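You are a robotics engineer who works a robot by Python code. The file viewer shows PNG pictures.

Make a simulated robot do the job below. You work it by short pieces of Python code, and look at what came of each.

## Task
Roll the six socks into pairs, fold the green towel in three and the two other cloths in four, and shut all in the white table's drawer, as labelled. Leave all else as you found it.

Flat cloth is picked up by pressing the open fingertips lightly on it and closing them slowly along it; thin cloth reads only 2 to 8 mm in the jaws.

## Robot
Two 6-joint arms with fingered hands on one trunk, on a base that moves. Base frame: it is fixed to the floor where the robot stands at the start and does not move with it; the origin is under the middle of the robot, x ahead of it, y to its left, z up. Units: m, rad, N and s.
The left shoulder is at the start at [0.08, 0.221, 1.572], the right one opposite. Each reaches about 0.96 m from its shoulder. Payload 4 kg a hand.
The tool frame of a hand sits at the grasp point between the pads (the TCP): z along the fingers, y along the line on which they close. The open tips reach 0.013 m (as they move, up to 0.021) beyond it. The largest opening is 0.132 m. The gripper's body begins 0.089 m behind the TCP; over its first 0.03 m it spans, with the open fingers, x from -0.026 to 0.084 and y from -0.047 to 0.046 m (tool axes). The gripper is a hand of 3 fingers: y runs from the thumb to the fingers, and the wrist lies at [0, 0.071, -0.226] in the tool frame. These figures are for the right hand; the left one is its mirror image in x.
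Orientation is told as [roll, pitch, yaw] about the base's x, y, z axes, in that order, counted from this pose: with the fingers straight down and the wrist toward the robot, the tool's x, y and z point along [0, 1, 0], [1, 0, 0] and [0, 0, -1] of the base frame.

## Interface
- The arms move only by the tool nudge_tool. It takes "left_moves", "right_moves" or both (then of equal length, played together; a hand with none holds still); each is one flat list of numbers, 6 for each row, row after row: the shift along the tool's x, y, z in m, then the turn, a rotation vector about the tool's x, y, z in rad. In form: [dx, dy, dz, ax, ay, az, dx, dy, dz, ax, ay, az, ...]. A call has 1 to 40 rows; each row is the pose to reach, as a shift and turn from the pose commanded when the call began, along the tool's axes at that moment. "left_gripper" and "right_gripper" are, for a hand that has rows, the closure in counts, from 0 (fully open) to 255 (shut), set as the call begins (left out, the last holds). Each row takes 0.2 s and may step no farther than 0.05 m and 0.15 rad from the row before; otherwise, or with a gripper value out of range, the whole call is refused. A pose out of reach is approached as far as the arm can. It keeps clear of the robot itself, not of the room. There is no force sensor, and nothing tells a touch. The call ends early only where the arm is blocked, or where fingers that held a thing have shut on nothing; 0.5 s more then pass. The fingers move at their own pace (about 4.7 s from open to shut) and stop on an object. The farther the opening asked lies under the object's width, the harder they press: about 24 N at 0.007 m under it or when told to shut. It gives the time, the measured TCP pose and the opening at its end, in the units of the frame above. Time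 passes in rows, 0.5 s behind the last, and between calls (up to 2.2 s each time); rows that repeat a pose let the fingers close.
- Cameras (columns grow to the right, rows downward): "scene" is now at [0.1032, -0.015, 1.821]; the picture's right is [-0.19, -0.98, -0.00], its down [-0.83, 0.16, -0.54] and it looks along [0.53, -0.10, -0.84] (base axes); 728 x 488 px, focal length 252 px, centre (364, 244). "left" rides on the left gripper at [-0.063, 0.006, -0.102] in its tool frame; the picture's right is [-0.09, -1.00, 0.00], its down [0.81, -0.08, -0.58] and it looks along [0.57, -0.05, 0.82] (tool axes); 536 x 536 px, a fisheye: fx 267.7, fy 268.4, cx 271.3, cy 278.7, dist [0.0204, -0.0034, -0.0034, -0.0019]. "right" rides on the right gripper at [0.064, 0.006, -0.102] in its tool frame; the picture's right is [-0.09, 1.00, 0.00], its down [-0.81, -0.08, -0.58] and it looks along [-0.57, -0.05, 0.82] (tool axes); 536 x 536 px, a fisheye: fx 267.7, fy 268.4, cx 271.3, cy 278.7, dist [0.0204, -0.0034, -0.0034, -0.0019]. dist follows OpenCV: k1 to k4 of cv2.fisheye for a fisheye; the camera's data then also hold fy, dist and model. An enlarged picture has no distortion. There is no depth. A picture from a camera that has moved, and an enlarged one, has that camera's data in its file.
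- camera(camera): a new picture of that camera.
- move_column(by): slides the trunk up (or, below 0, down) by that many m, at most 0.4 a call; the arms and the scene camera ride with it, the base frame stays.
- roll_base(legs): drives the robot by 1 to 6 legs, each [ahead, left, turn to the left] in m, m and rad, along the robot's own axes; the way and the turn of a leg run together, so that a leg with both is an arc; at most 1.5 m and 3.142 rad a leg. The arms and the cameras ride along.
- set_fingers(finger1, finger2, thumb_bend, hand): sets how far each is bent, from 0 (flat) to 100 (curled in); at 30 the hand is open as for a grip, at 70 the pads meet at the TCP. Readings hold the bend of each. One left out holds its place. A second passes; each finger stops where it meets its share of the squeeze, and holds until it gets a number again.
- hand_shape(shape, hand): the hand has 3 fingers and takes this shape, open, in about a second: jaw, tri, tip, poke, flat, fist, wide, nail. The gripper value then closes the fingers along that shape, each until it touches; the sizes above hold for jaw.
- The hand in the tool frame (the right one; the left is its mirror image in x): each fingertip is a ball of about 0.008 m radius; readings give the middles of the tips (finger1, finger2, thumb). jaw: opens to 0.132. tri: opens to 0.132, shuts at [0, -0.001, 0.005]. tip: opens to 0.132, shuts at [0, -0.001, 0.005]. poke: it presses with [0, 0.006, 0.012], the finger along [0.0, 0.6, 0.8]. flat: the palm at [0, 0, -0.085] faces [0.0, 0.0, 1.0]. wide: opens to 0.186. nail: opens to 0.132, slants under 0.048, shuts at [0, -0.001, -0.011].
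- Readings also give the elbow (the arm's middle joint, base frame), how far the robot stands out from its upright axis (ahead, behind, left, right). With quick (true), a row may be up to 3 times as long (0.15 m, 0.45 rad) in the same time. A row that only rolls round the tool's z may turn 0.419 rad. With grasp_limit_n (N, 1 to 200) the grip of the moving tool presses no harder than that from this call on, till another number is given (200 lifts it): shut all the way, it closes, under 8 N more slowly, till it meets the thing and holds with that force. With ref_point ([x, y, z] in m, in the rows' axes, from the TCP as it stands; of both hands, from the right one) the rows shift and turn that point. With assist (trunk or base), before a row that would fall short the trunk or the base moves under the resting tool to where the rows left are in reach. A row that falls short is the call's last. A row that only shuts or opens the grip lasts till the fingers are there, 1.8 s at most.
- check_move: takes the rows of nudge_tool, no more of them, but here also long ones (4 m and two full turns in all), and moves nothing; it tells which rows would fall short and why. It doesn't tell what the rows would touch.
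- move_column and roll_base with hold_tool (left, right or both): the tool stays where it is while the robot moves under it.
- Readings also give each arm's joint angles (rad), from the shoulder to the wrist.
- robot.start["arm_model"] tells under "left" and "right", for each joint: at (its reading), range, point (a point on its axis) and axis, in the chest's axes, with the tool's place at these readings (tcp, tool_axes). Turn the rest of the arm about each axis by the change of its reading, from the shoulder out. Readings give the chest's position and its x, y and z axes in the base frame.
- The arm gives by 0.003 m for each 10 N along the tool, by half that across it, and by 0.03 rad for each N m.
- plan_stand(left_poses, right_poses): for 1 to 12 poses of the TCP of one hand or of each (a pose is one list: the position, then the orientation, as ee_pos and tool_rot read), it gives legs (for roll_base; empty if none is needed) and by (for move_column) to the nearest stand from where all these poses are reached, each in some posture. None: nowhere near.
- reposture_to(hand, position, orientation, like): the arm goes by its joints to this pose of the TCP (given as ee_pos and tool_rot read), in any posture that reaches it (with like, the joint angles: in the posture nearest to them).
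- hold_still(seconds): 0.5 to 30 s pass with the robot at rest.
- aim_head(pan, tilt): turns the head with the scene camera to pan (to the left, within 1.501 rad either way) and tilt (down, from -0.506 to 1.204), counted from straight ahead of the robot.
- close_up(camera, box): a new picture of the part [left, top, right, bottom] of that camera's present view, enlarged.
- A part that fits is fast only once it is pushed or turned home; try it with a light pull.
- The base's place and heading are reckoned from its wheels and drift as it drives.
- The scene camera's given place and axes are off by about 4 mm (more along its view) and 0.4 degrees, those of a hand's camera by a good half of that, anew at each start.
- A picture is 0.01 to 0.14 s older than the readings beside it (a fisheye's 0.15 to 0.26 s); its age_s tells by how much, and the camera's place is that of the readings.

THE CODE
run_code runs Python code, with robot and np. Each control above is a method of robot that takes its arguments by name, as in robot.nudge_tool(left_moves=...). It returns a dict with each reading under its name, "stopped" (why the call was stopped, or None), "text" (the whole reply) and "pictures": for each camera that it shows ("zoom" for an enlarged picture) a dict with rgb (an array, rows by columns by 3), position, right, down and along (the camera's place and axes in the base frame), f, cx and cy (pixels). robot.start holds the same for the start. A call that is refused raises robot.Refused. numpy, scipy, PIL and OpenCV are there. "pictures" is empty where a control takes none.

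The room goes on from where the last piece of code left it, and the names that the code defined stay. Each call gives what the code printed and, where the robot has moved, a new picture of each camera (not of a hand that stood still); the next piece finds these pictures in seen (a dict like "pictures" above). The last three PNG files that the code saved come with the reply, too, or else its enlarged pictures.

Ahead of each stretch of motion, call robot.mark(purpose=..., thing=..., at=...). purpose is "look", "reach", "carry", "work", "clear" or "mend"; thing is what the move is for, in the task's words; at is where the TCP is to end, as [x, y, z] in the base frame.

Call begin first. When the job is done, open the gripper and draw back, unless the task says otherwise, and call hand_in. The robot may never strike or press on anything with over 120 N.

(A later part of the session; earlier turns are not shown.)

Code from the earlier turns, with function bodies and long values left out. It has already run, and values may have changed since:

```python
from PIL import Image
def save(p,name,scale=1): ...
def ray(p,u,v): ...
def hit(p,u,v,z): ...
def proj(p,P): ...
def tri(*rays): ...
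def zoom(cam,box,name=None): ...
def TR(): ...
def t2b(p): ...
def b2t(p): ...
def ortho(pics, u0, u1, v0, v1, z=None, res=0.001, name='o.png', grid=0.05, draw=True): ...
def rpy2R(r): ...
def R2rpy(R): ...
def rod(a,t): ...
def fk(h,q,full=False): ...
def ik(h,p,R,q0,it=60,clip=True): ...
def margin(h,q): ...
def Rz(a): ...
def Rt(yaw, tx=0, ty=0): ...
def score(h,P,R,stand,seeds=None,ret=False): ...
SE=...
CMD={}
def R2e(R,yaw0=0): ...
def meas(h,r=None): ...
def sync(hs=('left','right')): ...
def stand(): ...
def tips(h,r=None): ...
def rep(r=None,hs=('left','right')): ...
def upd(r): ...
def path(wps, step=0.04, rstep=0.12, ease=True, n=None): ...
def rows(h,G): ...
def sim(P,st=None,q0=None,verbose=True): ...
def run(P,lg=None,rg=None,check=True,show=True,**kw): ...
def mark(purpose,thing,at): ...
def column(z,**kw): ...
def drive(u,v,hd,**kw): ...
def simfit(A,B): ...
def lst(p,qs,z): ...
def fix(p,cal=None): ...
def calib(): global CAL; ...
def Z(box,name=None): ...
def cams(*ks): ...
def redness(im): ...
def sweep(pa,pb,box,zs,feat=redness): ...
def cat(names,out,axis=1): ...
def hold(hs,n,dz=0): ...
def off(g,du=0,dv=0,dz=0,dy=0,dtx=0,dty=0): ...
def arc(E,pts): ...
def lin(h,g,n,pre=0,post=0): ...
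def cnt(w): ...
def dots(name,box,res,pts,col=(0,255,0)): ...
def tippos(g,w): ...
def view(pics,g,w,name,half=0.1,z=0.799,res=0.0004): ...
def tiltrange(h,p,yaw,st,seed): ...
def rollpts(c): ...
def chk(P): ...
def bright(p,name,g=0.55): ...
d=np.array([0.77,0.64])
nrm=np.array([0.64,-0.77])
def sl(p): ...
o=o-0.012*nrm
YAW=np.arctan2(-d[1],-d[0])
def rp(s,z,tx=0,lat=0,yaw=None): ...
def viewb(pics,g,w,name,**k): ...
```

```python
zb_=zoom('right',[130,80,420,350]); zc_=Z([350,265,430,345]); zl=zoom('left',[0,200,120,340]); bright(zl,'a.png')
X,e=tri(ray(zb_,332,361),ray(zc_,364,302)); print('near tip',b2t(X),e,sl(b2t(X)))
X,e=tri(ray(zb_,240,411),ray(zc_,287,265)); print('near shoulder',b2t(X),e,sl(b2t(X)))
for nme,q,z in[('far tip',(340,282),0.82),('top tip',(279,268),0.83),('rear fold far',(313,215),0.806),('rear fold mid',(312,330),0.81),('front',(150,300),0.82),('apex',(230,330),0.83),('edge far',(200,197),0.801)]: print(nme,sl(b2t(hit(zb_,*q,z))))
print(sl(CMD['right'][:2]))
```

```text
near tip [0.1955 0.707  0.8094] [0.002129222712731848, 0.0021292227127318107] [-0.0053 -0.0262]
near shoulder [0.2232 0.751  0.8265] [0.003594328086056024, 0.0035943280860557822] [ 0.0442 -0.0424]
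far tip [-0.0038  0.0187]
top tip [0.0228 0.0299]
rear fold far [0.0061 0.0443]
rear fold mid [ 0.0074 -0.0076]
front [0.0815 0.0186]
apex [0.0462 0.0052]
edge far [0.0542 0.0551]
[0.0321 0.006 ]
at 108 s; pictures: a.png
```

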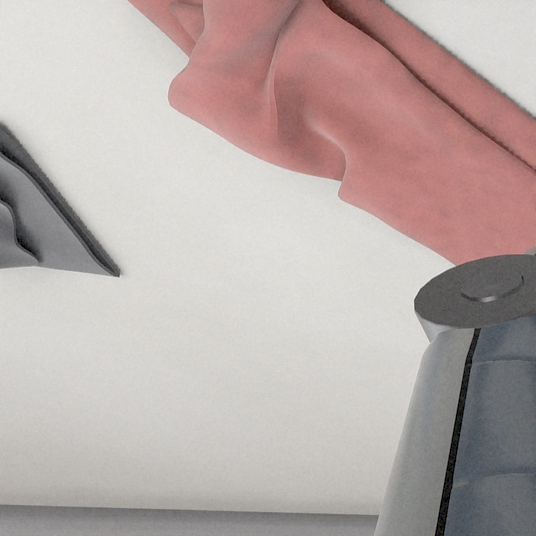

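```python
mark('mend','black socks',rp(-0.025,0.822))
run(path({'right':[rp(0.04,0.85,0,0.005),rp(0.04,0.829,0,0.005)]},step=0.008),rg=cnt(0.042))
run(hold(['right'],1),rg=255)
bright(zoom('right',[130,110,420,380]),'a.png')
run(path({'right':[rp(0.025,0.86,0,0.007),rp(-0.01,0.858,0,0.012),rp(-0.045,0.84,0,0.015),rp(-0.04,0.822,0,0.015)]},step=0.012))
bright(zoom('right',[100,110,420,400]),'b.png'); bright(Z([350,265,430,345]),'c.png')
```

```text
r [ 0.2509  0.7118  0.8293 -2.4493 -0.002  -0.003 ] err [ 0.0006 -0.0002  0.0003] w 0.0422 tipz [0.8238 0.8248 0.825 ] bend [57.0, 57.0, 57.0] q [-0.04 -0.24  1.71  0.5  -0.95  2.3 ]
t 109.4 stand [-0.168  0.875  0.006  1.5  ]
r [ 0.251   0.7118  0.8294 -2.4493 -0.002  -0.003 ] err [ 0.0007 -0.0002  0.0004] w 0.0 tipz [0.8238 0.8245 0.8239] bend [70.0, 70.0, 70.0] q [-0.04 -0.24  1.71  0.5  -0.95  2.3 ]
t 112.3 stand [-0.168  0.875  0.006  1.5  ]
r [ 0.1953  0.6526  0.8226 -2.4473 -0.004  -0.003 ] err [ 0.0002 -0.0005  0.0006] w 0.0 tipz [0.817  0.8177 0.8171] bend [71.0, 70.0, 70.0] q [ 0.21 -0.36  1.79  0.62 -1.04  2.03]
t 115.8 stand [-0.168  0.875  0.006  1.5  ]
at 116 s; pictures: scene, right, a.png, b.png, c.png
```

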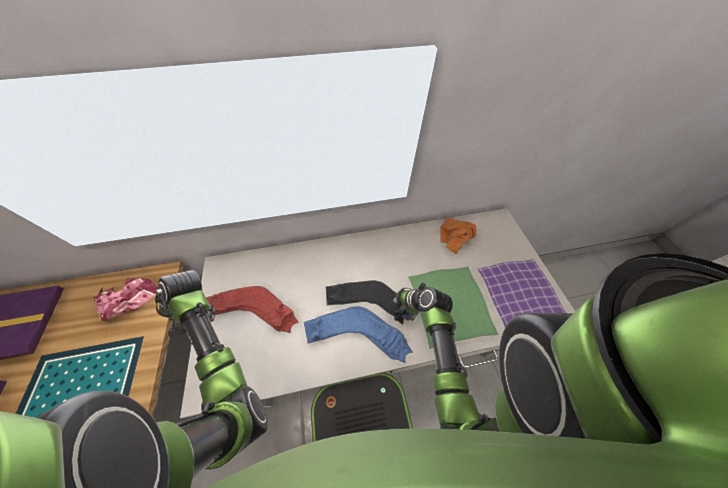

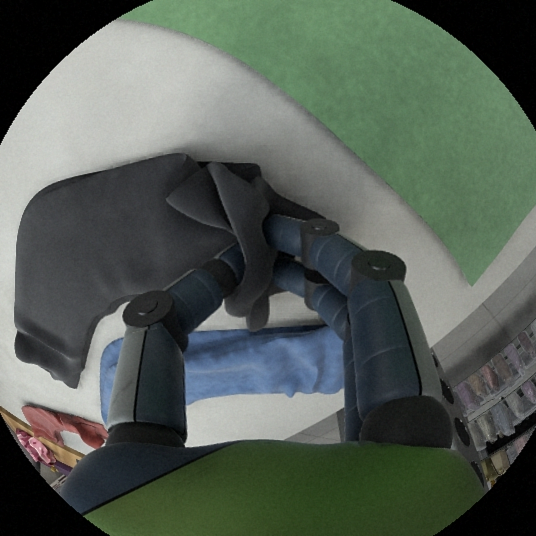

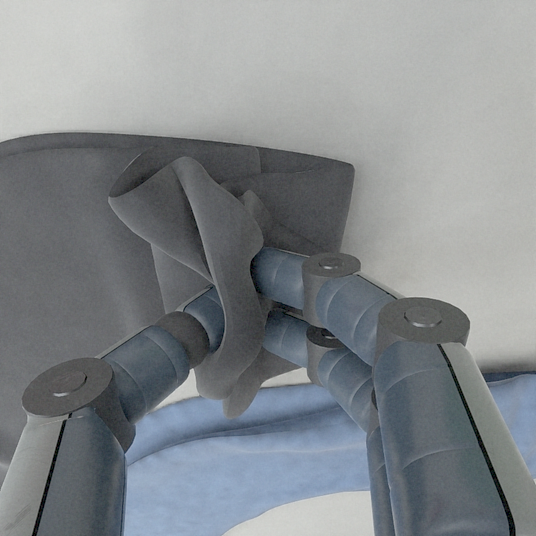

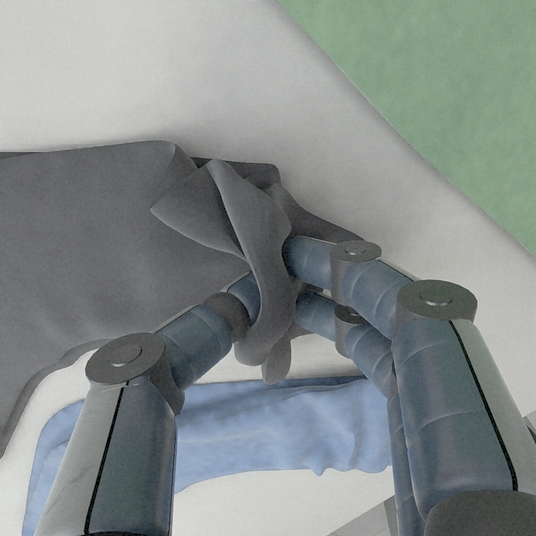

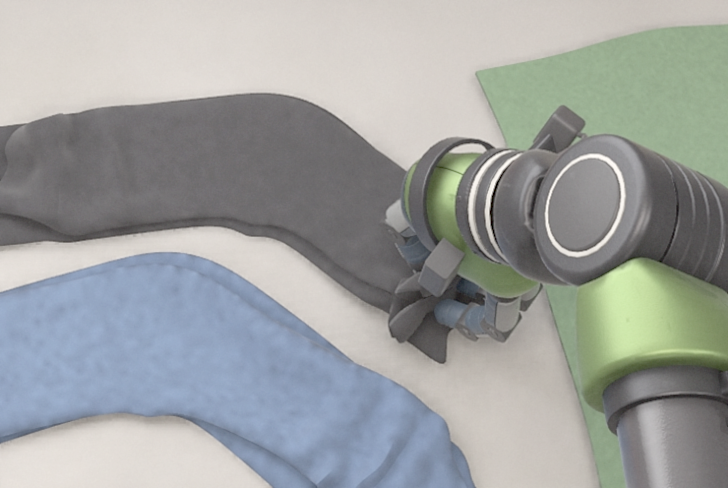

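```python
run(hold(['right'],1),rg=cnt(0.05))
run(path({'right':[rp(-0.048,0.835,0,0.015),rp(-0.06,0.862,0,0.015)]},step=0.012))
V=cams()
zb_=zoom('right',[130,110,400,340]);bright(zb_,'b.png'); zc_=Z([360,270,430,340]); bright(zc_,'c.png')
viewb(V['right'],rp(-0.06,0.815,0,0.015),0.028,'a.png',z=0.802)
```

```text
r [ 0.1952  0.6532  0.8221 -2.4493 -0.002  -0.003 ] err [0.     0.0001 0.0001] w 0.0503 tipz [0.8167 0.8174 0.8181] bend [55.0, 55.0, 55.0] q [ 0.2  -0.36  1.79  0.62 -1.04  2.03]
t 116.9 stand [-0.168  0.875  0.006  1.5  ]
r [ 0.1804  0.6407  0.8624 -2.4473 -0.002  -0.003 ] err [0.0007 0.0004 0.0004] w 0.05 tipz [0.857  0.8577 0.8578] bend [55.0, 55.0, 55.0] q [ 0.27 -0.42  1.94  0.61 -1.16  2.03]
t 118.3 stand [-0.168  0.875  0.006  1.5  ]
at 118 s; pictures: scene, right, b.png, c.png, a.png
```

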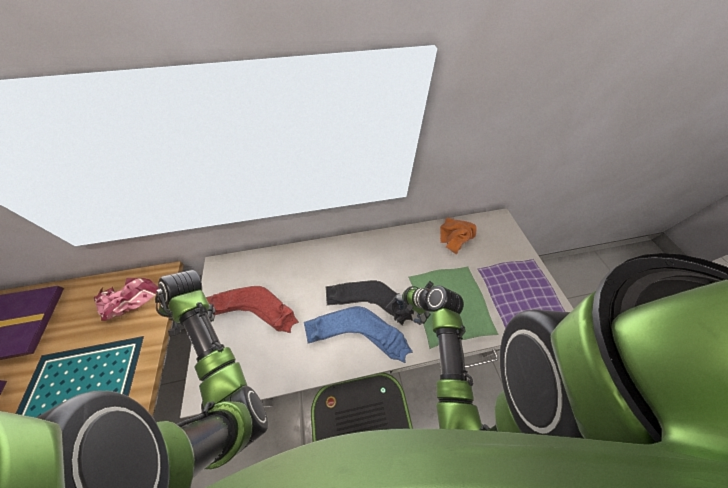

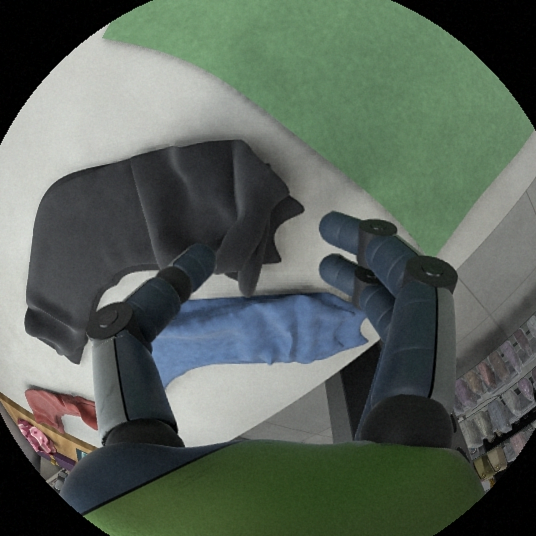

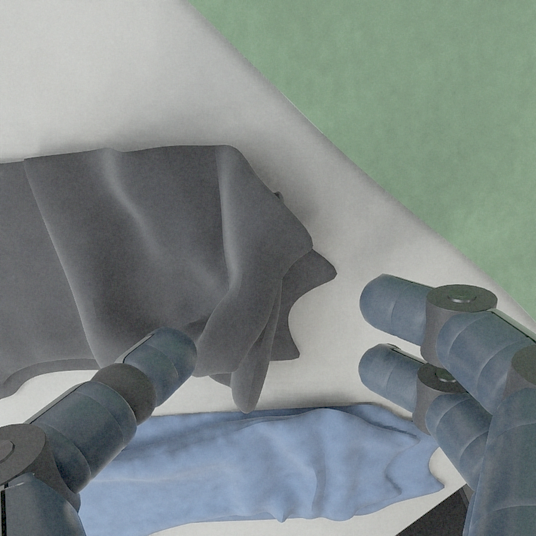

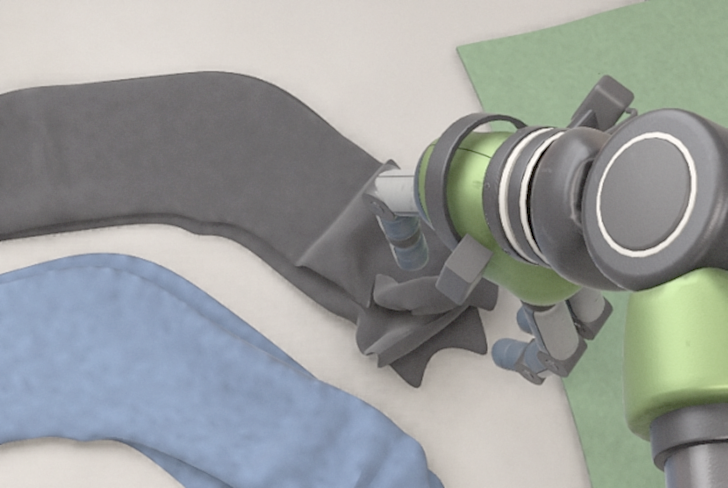

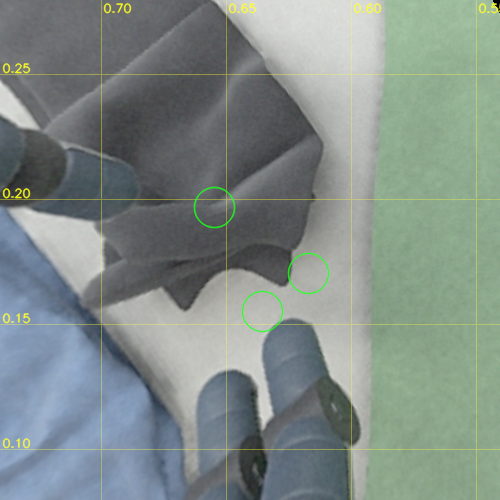

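```python
def toolpt(p,u,v,x,h='right'):
    m=meas(h); R=TR()@Rt(*m[3:]); c=t2b(m[:3]); o_,d_=ray(p,u,v); o_=R.T@(o_-c); d_=R.T@d_
    return (o_+d_*(x-o_[0])/d_[0]).round(4)
p=V['right']
for nme,q,x in[('thumb knuckle w.05',(108,320),0.011),('its outer',(87,322),0.011),('thumb dist',(178,277),0.003),('thumb base',(135,440),0.005),('f1 knuckle',(432,270),0.023),('outer',(453,272),0.023),('f1 dist',(376,228),0.02),('closed thumb kn',(145,305),0.011),('closed f1 kn',(378,265),0.023),('closed f1 dist',(317,228),0.02),('open thumb kn',(105,323),0.011)]: print(nme,toolpt(p,*q,x))
X,e=tri(ray(zb_,246,412),ray(zc_,378,367)); print('ridge near end',b2t(X),e,sl(b2t(X)))
X,e=tri(ray(zb_,299,356),ray(zc_,417,388)); print('near tip',b2t(X),e,sl(b2t(X)))
X,e=tri(ray(zb_,337,273),ray(zc_,486,354)); print('far tip',b2t(X),e,sl(b2t(X)))
X,e=tri(ray(zb_,313,246),ray(zc_,494,309)); print('top tip',b2t(X),e,sl(b2t(X)))
_=ortho([Z([300,255,440,375])],0.0,0.5,0.55,1.1,z=0.803,name='a.png',res=0.0006)
```

```text
thumb knuckle w.05 [ 0.011  -0.056  -0.0442]
its outer [ 0.011  -0.0657 -0.0451]
thumb dist [ 0.003  -0.0415 -0.0087]
thumb base [ 0.005  -0.0332 -0.082 ]
f1 knuckle [ 0.023   0.0471 -0.0459]
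outer [ 0.023   0.0536 -0.0477]
f1 dist [ 0.02    0.0419 -0.0112]
closed thumb kn [ 0.011  -0.0433 -0.0369]
closed f1 kn [ 0.023   0.0317 -0.0414]
closed f1 dist [ 0.02    0.019  -0.0084]
open thumb kn [ 0.011  -0.0566 -0.0457]
ridge near end [0.161  0.6913 0.8206] [0.004250577578422496, 0.004250577578422475] [-0.0419 -0.0362]
near tip [0.1506 0.6681 0.7951] [0.0020422234161506085, 0.0020422234161506345] [-0.0647 -0.025 ]
far tip [0.1611 0.6265 0.7938] [0.0017995434262970652, 0.001799543426297208] [-0.0833  0.0138]
top tip [0.1798 0.6195 0.8102] [0.0020771586667803544, 0.002077158666780417] [-0.0734  0.0311]
at 118 s; pictures: a.png
```

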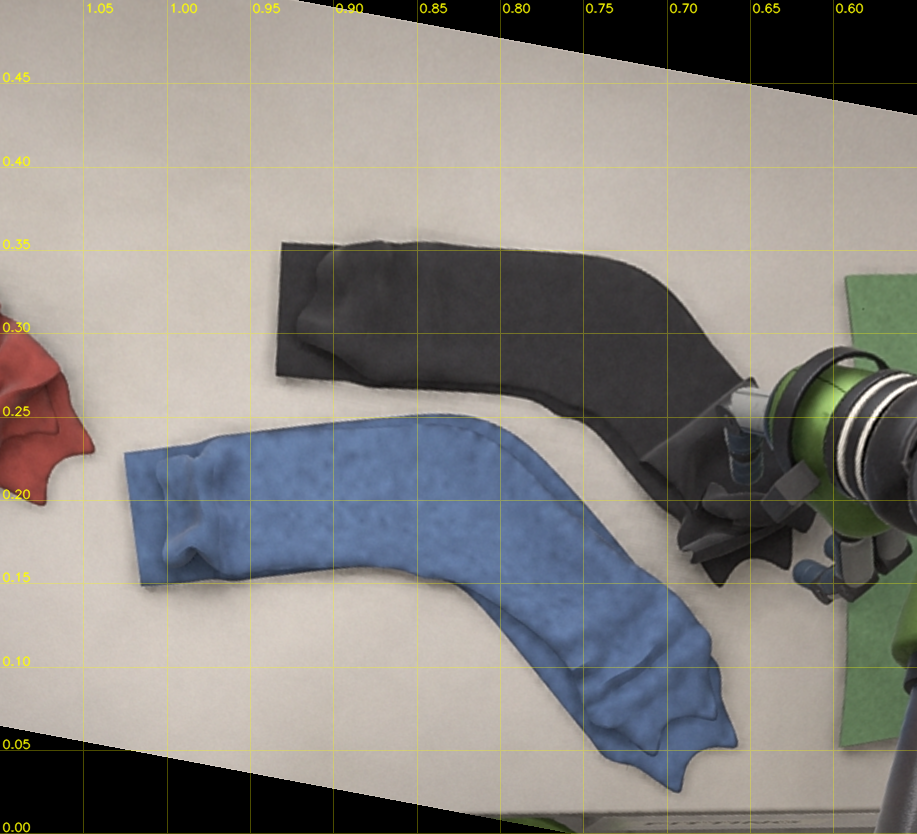

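```python
ZTAB=0.8005
def zmin(tx,w,under=0.0,ty=0):
    pts=[(0,-(w/2+0.0085),0.0045,0.008),(0.012,w/2+0.0085,0.005,0.008),(-0.012,w/2+0.0085,0.005,0.008),(0,-0.043-0.27*w,-0.037-0.14*w,0.012),(0,-0.024-0.4*w,-0.009,0.0095),(0,0.037+0.3*w,-0.041-0.1*w,0.012),(0,0.023+0.4*w,-0.009,0.0095),(0,-0.03,-0.105,0.022),(0,0.03,-0.105,0.022),(0,0.071,-0.226,0.07)]
    R=Rt(0,tx,ty); return ZTAB+under+max(-(R@np.array(p[:3]))[2]+p[3] for p in pts)
for tx in(-1.4,-1.2,-1.0,-0.8,-0.4,0,0.4,0.6,0.8,1.0): print(tx,[round(zmin(tx,w),4) for w in(0,0.02,0.04,0.06,0.08)])
def setframe(oo,ang):
    global o,d,nrm,YAW
    o=np.array(oo,float); d=np.array([np.cos(ang),np.sin(ang)]); nrm=np.array([d[1],-d[0]]); YAW=ang-np.pi
setframe((0.187,0.655),0.52)
viewb(V['right'],rp(0.0,0.816),0.05,'a.png',z=0.803)
mark('work','black socks',rp(0.04,0.835))
run(path({'right':[rp(-0.002,0.845),rp(-0.002,0.8165)]},step=0.012))
run(hold(['right'],1),rg=cnt(0.008))
bright(zoom('right',[130,110,420,380]),'b.png'); bright(Z([360,270,440,340]),'c.png')
```

```text
-1.4 [np.float64(0.8486), np.float64(0.8534), np.float64(0.8583), np.float64(0.8631), np.float64(0.868)]
-1.2 [np.float64(0.8392), np.float64(0.8432), np.float64(0.8472), np.float64(0.8515), np.float64(0.8589)]
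-1.0 [np.float64(0.8287), np.float64(0.8321), np.float64(0.8388), np.float64(0.8455), np.float64(0.8523)]
-0.8 [np.float64(0.8209), np.float64(0.8267), np.float64(0.8324), np.float64(0.8393), np.float64(0.8464)]
-0.4 [np.float64(0.816), np.float64(0.8198), np.float64(0.8237), np.float64(0.8276), np.float64(0.8315)]
0 [np.float64(0.8135), np.float64(0.8135), np.float64(0.8135), np.float64(0.8135), np.float64(0.8135)]
0.4 [np.float64(0.8164), np.float64(0.8203), np.float64(0.8242), np.float64(0.8281), np.float64(0.832)]
0.6 [np.float64(0.8174), np.float64(0.8231), np.float64(0.8287), np.float64(0.8344), np.float64(0.84)]
0.8 [np.float64(0.8202), np.float64(0.826), np.float64(0.8324), np.float64(0.8396), np.float64(0.8468)]
1.0 [np.float64(0.8245), np.float64(0.8312), np.float64(0.838), np.float64(0.8447), np.float64(0.852)]
r [ 0.1861  0.6541  0.8175 -2.6193  0.002   0.002 ] err [0.0009 0.0001 0.001 ] w 0.05 tipz [0.8121 0.8126 0.8131] bend [55.0, 55.0, 55.0] q [ 0.17 -0.41  1.8   0.55 -0.9   2.21]
t 120.1 stand [-0.168  0.875  0.006  1.5  ]
r [ 0.1859  0.6539  0.8172 -2.6193  0.      0.002 ] err [ 0.0006 -0.0001  0.0007] w 0.0082 tipz [0.8117 0.8121 0.814 ] bend [68.0, 68.0, 67.0] q [ 0.17 -0.41  1.8   0.55 -0.9   2.21]
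t 122.1 stand [-0.168  0.875  0.006  1.5  ]
at 122 s; pictures: scene, right, a.png, b.png, c.png
```

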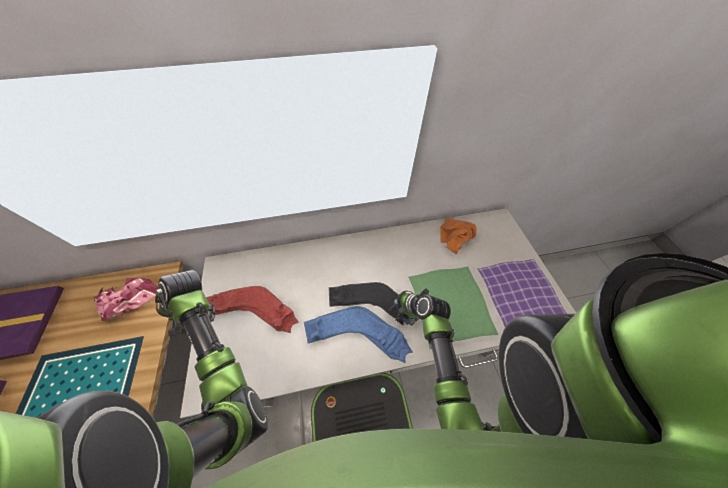

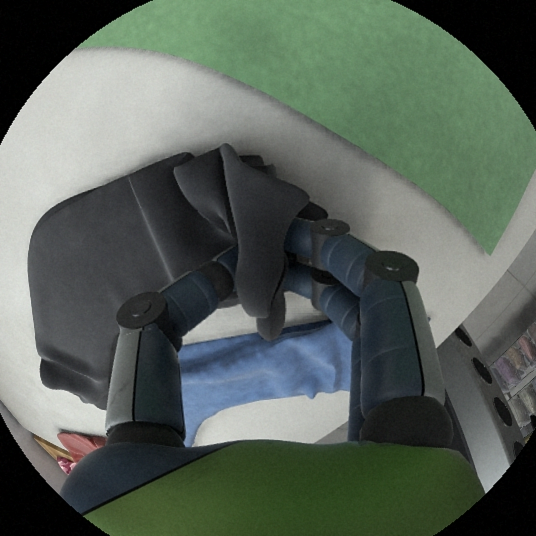

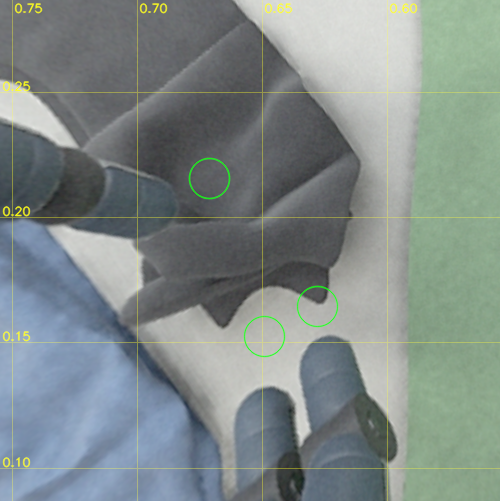

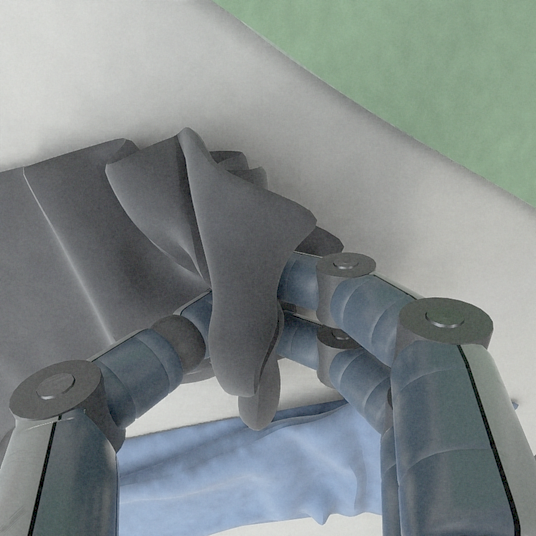

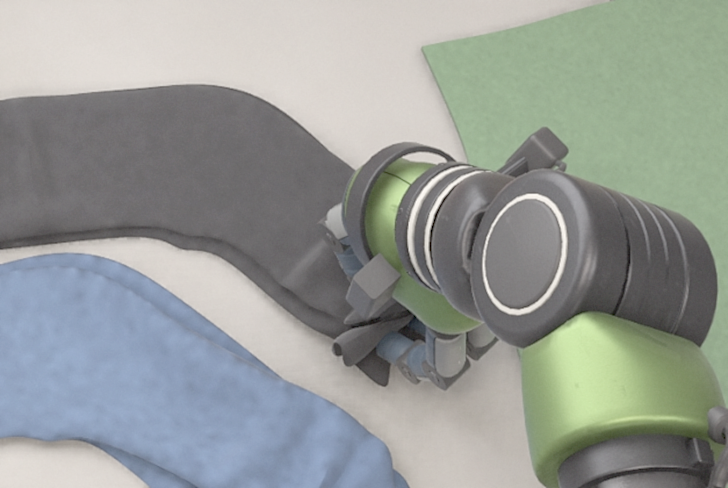

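```python
run(hold(['right'],1),rg=255,show=False)
P=path({'right':[rp(0.003,0.835,-0.35),rp(0.02,0.843,-0.85),rp(0.036,0.843,-1.15)]},step=0.012,rstep=0.13); ok,_=sim(P)
if ok and chk(P):
    run(P); bright(zoom('right',[100,80,420,400]),'b.png'); bright(Z([350,265,440,345]),'c.png')
```

```text
sim right rows 10 margin,row,joint (np.float64(0.14), 9, 5) max dq 0.23 lowest elbow/wrist 1.000  [] end [-0.22  0.38  0.8  -0.13 -1.61  2.87]
r [ 0.2191  0.673   0.8434 -2.6293 -1.15    0.005 ] err [0.0009 0.0001 0.0004] w 0.0 tipz [0.8459 0.8462 0.834 ] bend [70.0, 70.0, 68.0] q [-0.22  0.36  0.83 -0.13 -1.63  2.87]
t 126.5 stand [-0.168  0.875  0.006  1.5  ]
at 127 s; pictures: scene, right, b.png, c.png
```

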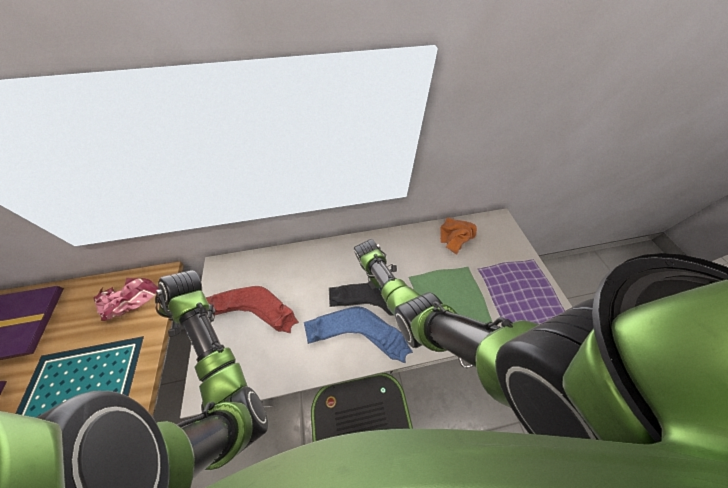

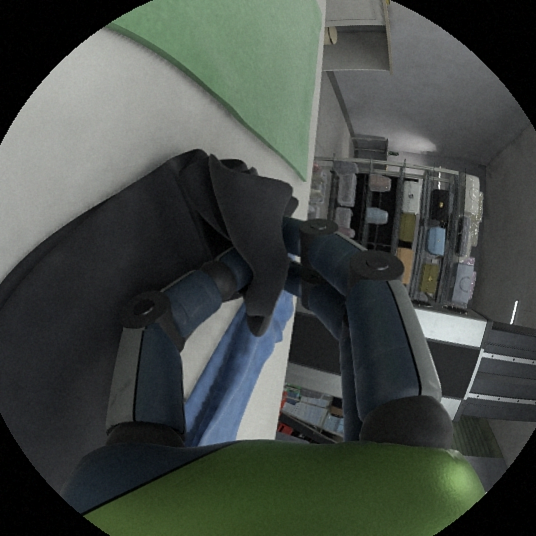

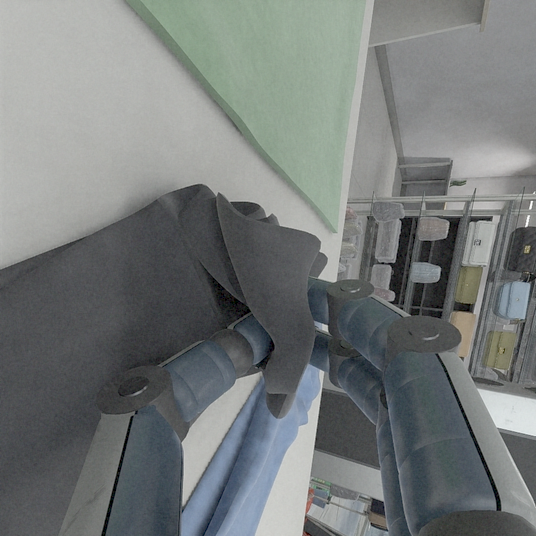

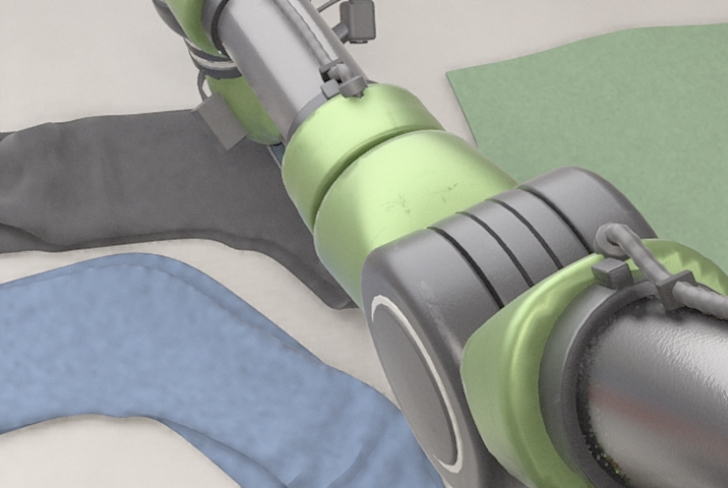

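```python
run(path({'right':[rp(0.052,0.8355,-1.02)]},step=0.008),show=False)
run(hold(['right'],1),rg=cnt(0.018))
bright(zoom('right',[100,80,420,400]),'a.png')
P=path({'right':[rp(0.072,0.84,-1.0),rp(0.09,0.858,-0.8),rp(0.06,0.885,-0.2),rp(0.035,0.88,0.1)]},step=0.015,rstep=0.14); ok,_=sim(P)
run(P,rg=cnt(0.06))
V=cams();zb_=zoom('right',[130,80,420,370]);bright(zb_,'b.png'); zc_=Z([350,265,430,345]); bright(zc_,'c.png')
```

```text
r [ 0.2328  0.68    0.8362 -2.6193 -1.021  -0.005 ] err [ 0.0006 -0.0008  0.0007] w 0.019 tipz [0.8481 0.848  0.8179] bend [65.0, 64.0, 64.0] q [-0.22  0.31  0.95 -0.09 -1.57  2.86]
t 129.5 stand [-0.168  0.875  0.006  1.5  ]
 sim right rows 11 margin,row,joint (np.float64(0.14), 1, 5) max dq 0.21 lowest elbow/wrist 1.016  [] end [ 0.13 -0.41  1.96  0.56 -0.95  2.3 ]
r [ 0.2189  0.6714  0.8803 -2.6243  0.1    -0.004 ] err [ 0.0015 -0.001   0.0003] w 0.06 tipz [0.8721 0.8713 0.88  ] bend [52.0, 52.0, 51.0] q [ 0.14 -0.4   1.96  0.56 -0.96  2.3 ]
t 132.3 stand [-0.168  0.875  0.006  1.5  ]
at 132 s; pictures: scene, right, a.png, b.png, c.png
```

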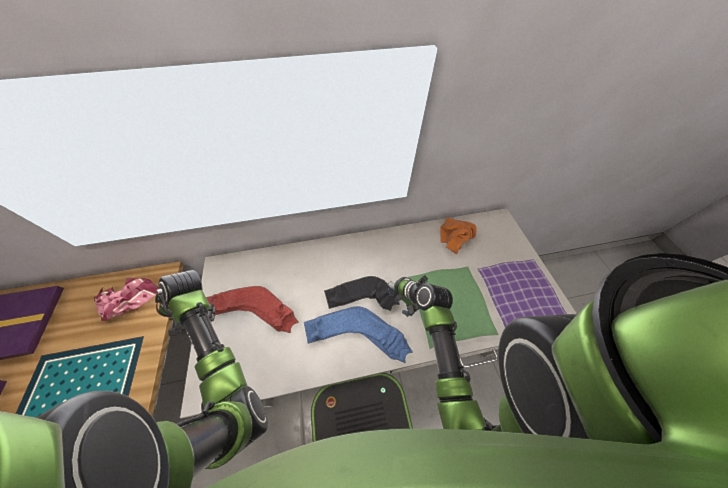

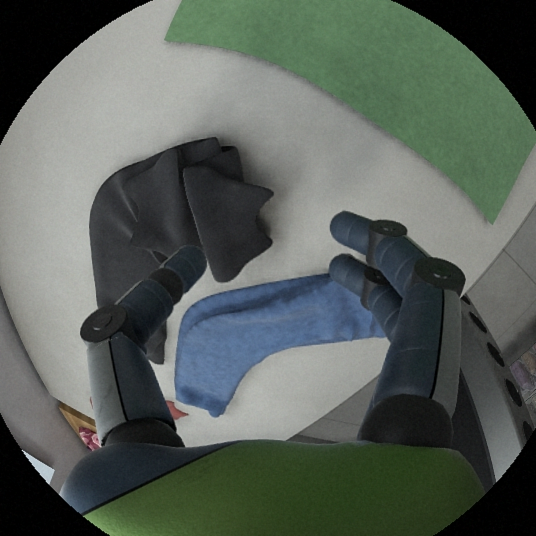

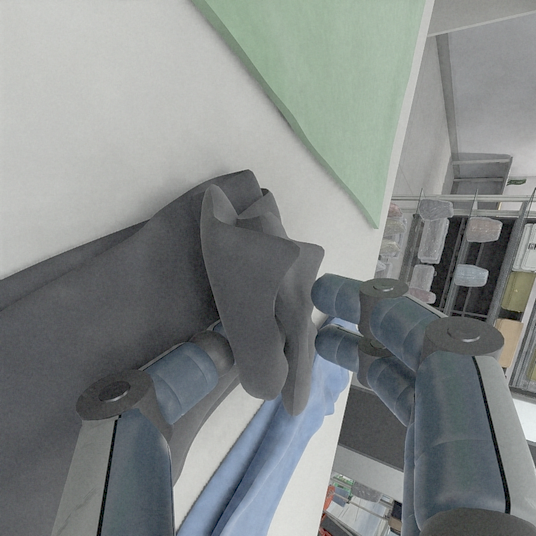

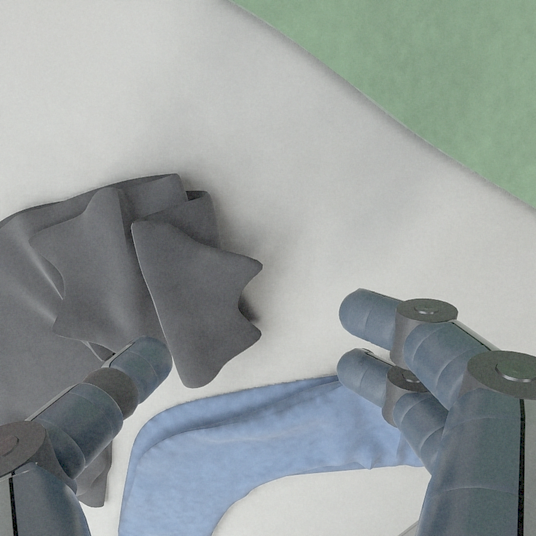

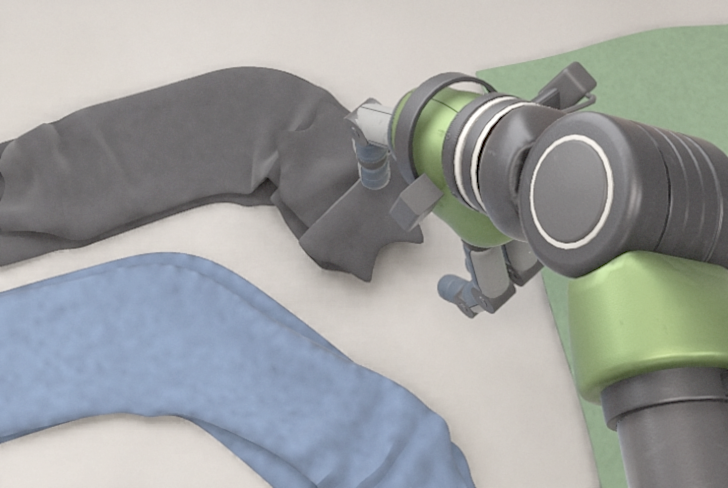

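```python
for nme,a,b in[('near tip',(261,334),(368,281)),('far tip',(263,265),(423,240)),('apex near',(193,388),(299,243))]:
    X,e=tri(ray(zb_,*a),ray(zc_,*b)); print(nme,b2t(X),np.round(e,4),sl(b2t(X)))
for nme,q,z in[('rear fold far top',(181,175),0.808),('rear fold far low',(211,193),0.806),('rear fold',(218,245),0.808),('apex far',(132,224),0.822),('top tip far',(31,238),0.812),('top tip near',(53,332),0.812)]: print(nme,b2t(hit(zb_,*q,z)),sl(b2t(hit(zb_,*q,z))))
def ob(pics,box,z,name,res=0.0005,g=0.6):
    ortho(pics,*box,z=z,res=res,name=name); im=np.array(Image.open(name)); Image.fromarray((255*(im/255.)**g).astype(np.uint8)).save(name)
ob(Z([310,260,420,350]),(0.15,0.45,0.6,1.0),0.808,'a.png'); ob(V['right'],(0.15,0.45,0.6,1.0),0.808,'b.png')
```

```text
near tip [0.2107 0.7    0.8038] [0.0026 0.0026] [ 0.0429 -0.0272]
far tip [0.2266 0.6614 0.8134] [0.0024 0.0024] [0.0375 0.0141]
apex near [0.2345 0.7387 0.8247] [0.0014 0.0014] [ 0.0828 -0.049 ]
rear fold far top [0.2764 0.645  0.808 ] [0.0726 0.0531]
rear fold far low [0.2624 0.6464 0.806 ] [0.0612 0.0449]
rear fold [0.2515 0.6654 0.808 ] [0.0612 0.023 ]
apex far [0.2876 0.6691 0.822 ] [0.0943 0.0378]
top tip far [0.3354 0.7012 0.812 ] [0.1518 0.0336]
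top tip near [0.3208 0.751  0.812 ] [ 0.1638 -0.0169]
at 132 s; pictures: a.png, b.png
```

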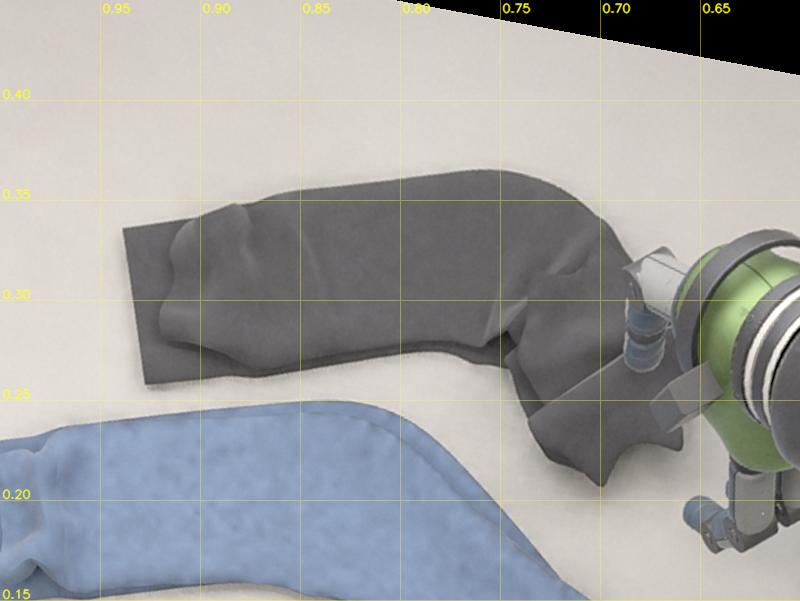

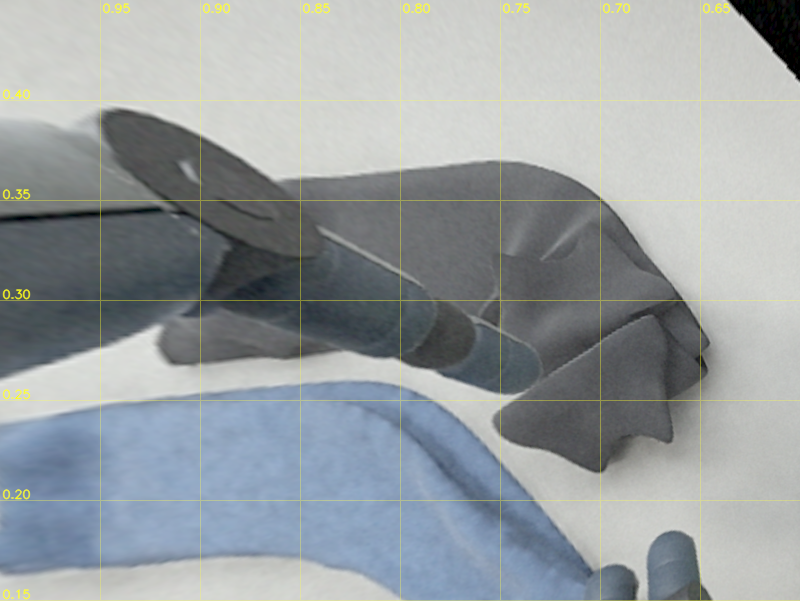

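```python
sync(['right'])
setframe((0.238,0.682),0.64)
z0=zmin(0.7,0.025)+0.001
P=path({'right':[rp(-0.035,0.855,0.55),rp(-0.025,z0+0.002,0.7),rp(0.0,z0,0.7),rp(0.016,z0,0.7)]},step=0.012,rstep=0.13); ok,_=sim(P)
if ok and chk(P):
    mark('work','black socks',rp(0.016,z0))
    run(P,rg=cnt(0.025)); bright(zoom('right',[130,110,420,380]),'a.png'); bright(Z([350,265,430,345]),'c.png')
```

```text
sim right rows 11 margin,row,joint (np.float64(0.62), 0, 2) max dq 0.27 lowest elbow/wrist 0.954  [] end [ 0.43 -0.35  1.48  1.63 -1.05  1.16]
right hand would fall short: row 2, 3, 4, 5, 6, 7, 8, 9, 10, 11 (row 2: the arm would meet the robot's body; short by 0.003 m and 0.052 rad; another posture of the arm reaches the last pose; with assist the robot looks for a place from which the rows are in reach)
right fingertips at the last pose, as now bent (base frame): [[0.997, -0.133, 0.799], [0.988, -0.111, 0.799], [1.047, -0.1, 0.849]]
at 132 s; pictures: scene
```

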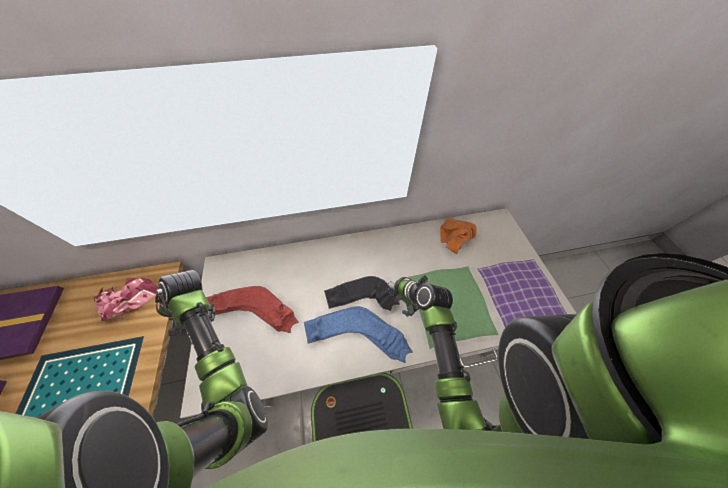

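```python
_margin=margin
def margin(h,q):
    m=_margin(h,q); m[1]=min(m[1],q[1]+0.43); return m
def rollscore(pts,st,h='right',back=0.7,fwd=-1.1):
    w=9
    for (u,v,ang) in pts:
        dd=np.array([np.cos(ang),np.sin(ang)]); yaw=ang-np.pi if h=='right' else ang+np.pi
        m,q=score(h,(u,v,0.86),Rt(yaw),st,[SE['out']],ret=True)
        if q is None: return -1
        w=min(w,m)
        for sg,T,ds in((1,back,-0.02),(-1,fwd,0.07)):
            qq=q
            for f in(0.5,1):
                m,qq=score(h,(u+dd[0]*ds*f,v+dd[1]*ds*f,0.835),Rt(yaw,T*f),st,[qq],ret=True)
                if qq is None: return m
                w=min(w,m)
    return w
blk=[(0.238,0.682,0.64),(0.29,0.73,1.1),(0.31,0.79,1.6),(0.305,0.88,1.6)]
blu=[(0.07,0.69,0.69),(0.15,0.76,0.69),(0.2,0.84,1.55),(0.195,0.96,1.6)]
for nme,pts in(('black',blk),('blue',blu)):
    res=[]
    for ur in(-0.2,-0.25,-0.3,-0.35,-0.4):
        for vr in(0.9,1.0,1.1,1.2):
            for cz in(1.4,1.45,1.5,1.55):
                res.append((round(float(rollscore(pts,(ur,vr,0,cz))),2),ur,vr,cz))
    res.sort(reverse=True); print(nme,res[:8])
```

```text
black [(0.07, -0.2, 1.0, 1.45), (0.01, -0.2, 1.0, 1.4), (-0.02, -0.25, 1.1, 1.4), (-0.02, -0.25, 1.0, 1.4), (-0.02, -0.3, 1.0, 1.55), (-0.02, -0.3, 0.9, 1.55), (-0.02, -0.4, 1.2, 1.4), (-0.03, -0.2, 1.1, 1.45)]
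blue [(0.09, -0.3, 1.0, 1.4), (0.04, -0.2, 1.1, 1.55), (0.03, -0.25, 1.1, 1.5), (0.03, -0.25, 1.0, 1.45), (0.02, -0.3, 1.1, 1.45), (0.01, -0.25, 1.0, 1.4), (-0.01, -0.3, 0.9, 1.4), (-0.02, -0.2, 0.9, 1.4)]
at 132 s; pictures: none, as the robot has not moved
```

```python
mark('reach','black socks',CMD['right'])
drive(-0.215,1.0,stand()[2],hold_tool='right'); column(1.45,hold_tool='right'); rep()
V=cams(); ob(V['right'],(0.15,0.45,0.6,1.0),0.808,'b.png')
P=path({'right':[rp(-0.035,0.855,0.55),rp(-0.025,z0+0.002,0.7),rp(0.0,z0,0.7),rp(0.016,z0,0.7)]},step=0.012,rstep=0.13); ok,_=sim(P); print(chk(P))
```

```text
l [ 0.2222  1.453   0.8808 -1.5993  0.002   0.002 ] err [0. 0. 0.] w 0.0428 tipz [0.8757 0.8753 0.8765] bend [57.0, 57.0, 57.0] q [ 0.43  0.03  1.74 -0.62 -1.44 -2.05]
r [ 0.2189  0.6683  0.881  -2.6243  0.101  -0.004 ] err [0. 0. 0.] w 0.06 tipz [0.8728 0.872  0.8807] bend [52.0, 52.0, 51.0] q [ 0.52 -0.18  1.93  0.69 -1.34  2.09]
t 137.3 stand [-0.219  0.998  0.004  1.45 ]
 sim right rows 11 margin,row,joint (np.float64(0.22), 1, 1) max dq 0.16 lowest elbow/wrist 0.954  [] end [ 0.74 -0.14  1.47  1.45 -1.34  1.35]
True
at 137 s; pictures: scene, right, left, b.png
```

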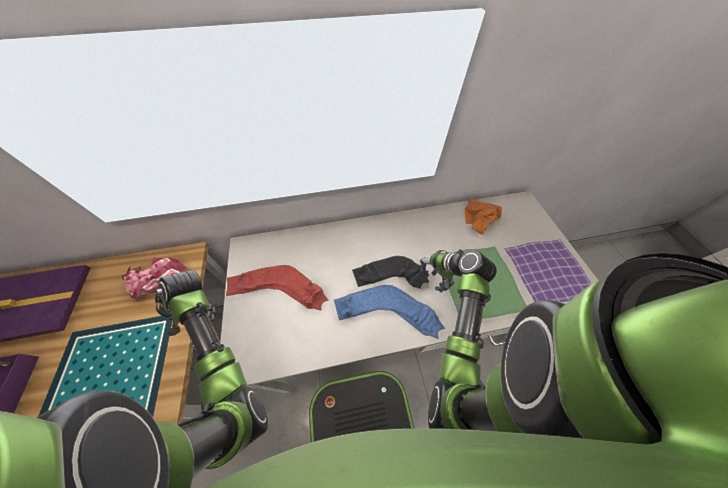

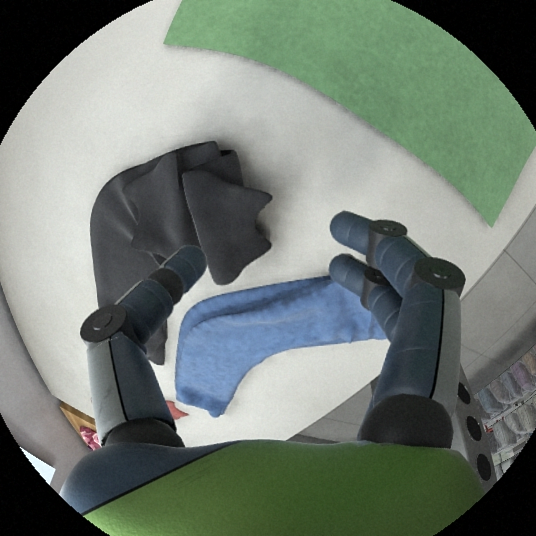

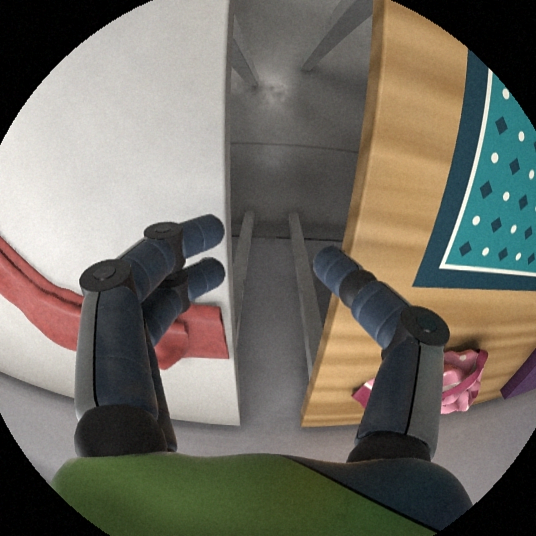

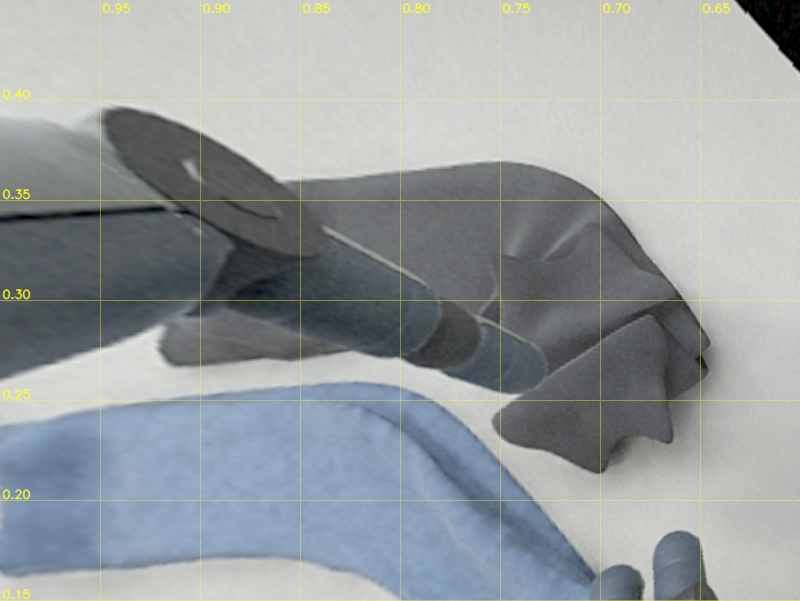

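```python
mark('work','black socks',rp(0.016,z0))
run(P,rg=cnt(0.025)); bright(zoom('right',[130,110,420,380]),'a.png'); bright(Z([385,240,455,305]),'c.png')
```

```text
r [ 0.2499  0.6921  0.8268 -2.4953  0.698   0.002 ] err [-0.0009  0.0005 -0.0001] w 0.0253 tipz [0.8104 0.8104 0.8376] bend [63.0, 63.0, 62.0] q [ 0.74 -0.15  1.48  1.44 -1.35  1.35]
t 140.0 stand [-0.219  0.998  0.004  1.45 ]
at 140 s; pictures: scene, right, a.png, c.png
```

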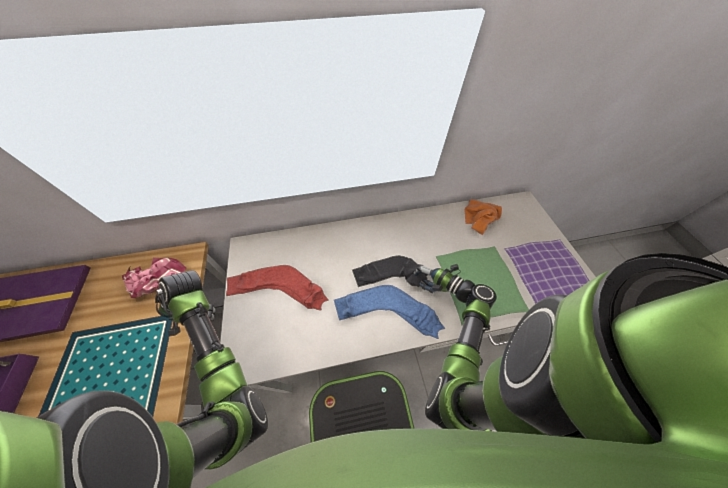

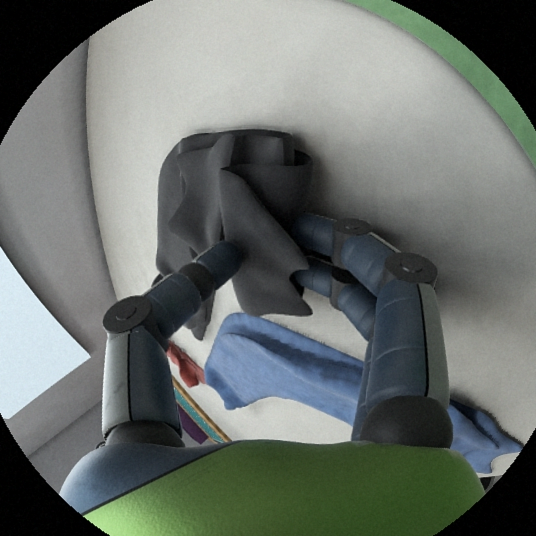

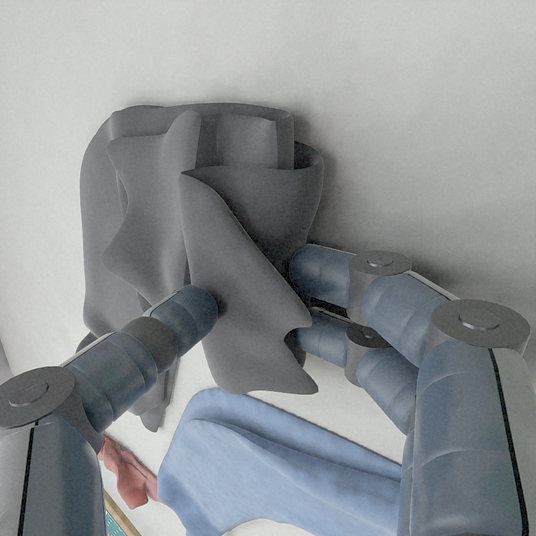

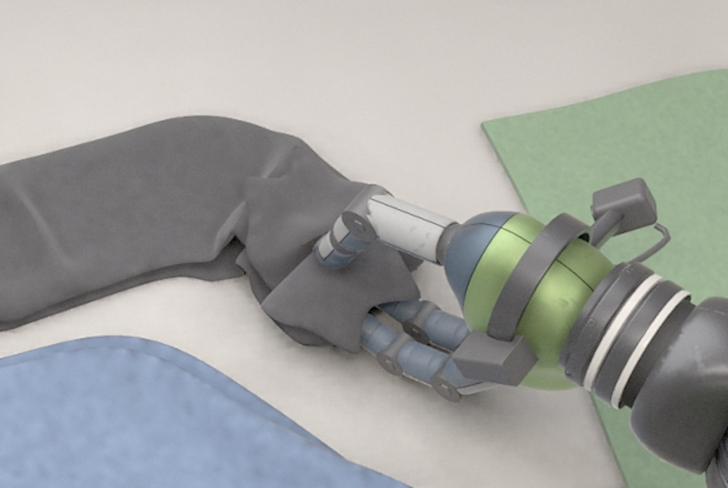

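```python
run({'right':np.array([rp(0.021,z0,0.7),rp(0.023,z0-0.001,0.7),rp(0.023,z0-0.003,0.7),rp(0.022,z0-0.005,0.7),rp(0.022,z0-0.005,0.7)])},rg=255)
bright(zoom('right',[130,110,420,380]),'a.png')
run(path({'right':[rp(0.025,0.838,0.35),rp(0.036,0.848,-0.1)]},step=0.012,rstep=0.13))
bright(zoom('right',[130,110,420,380]),'b.png'); bright(Z([385,240,455,305]),'c.png')
```

```text
r [ 0.2554  0.6959  0.822  -2.4953  0.7     0.004 ] err [-0.0002  0.0007  0.0001] w 0.0 tipz [0.8118 0.8113 0.8247] bend [69.0, 70.0, 70.0] q [ 0.72 -0.14  1.45  1.45 -1.32  1.34]
t 141.8 stand [-0.219  0.998  0.004  1.45 ]
r [ 0.2659  0.7038  0.8483 -2.5003 -0.098  -0.002 ] err [-0.0009  0.0003  0.0003] w 0.0 tipz [0.8431 0.8426 0.8435] bend [71.0, 71.0, 70.0] q [ 0.28 -0.02  1.72  0.48 -1.33  2.2 ]
t 144.4 stand [-0.219  0.998  0.004  1.45 ]
at 144 s; pictures: scene, right, a.png, b.png, c.png
```

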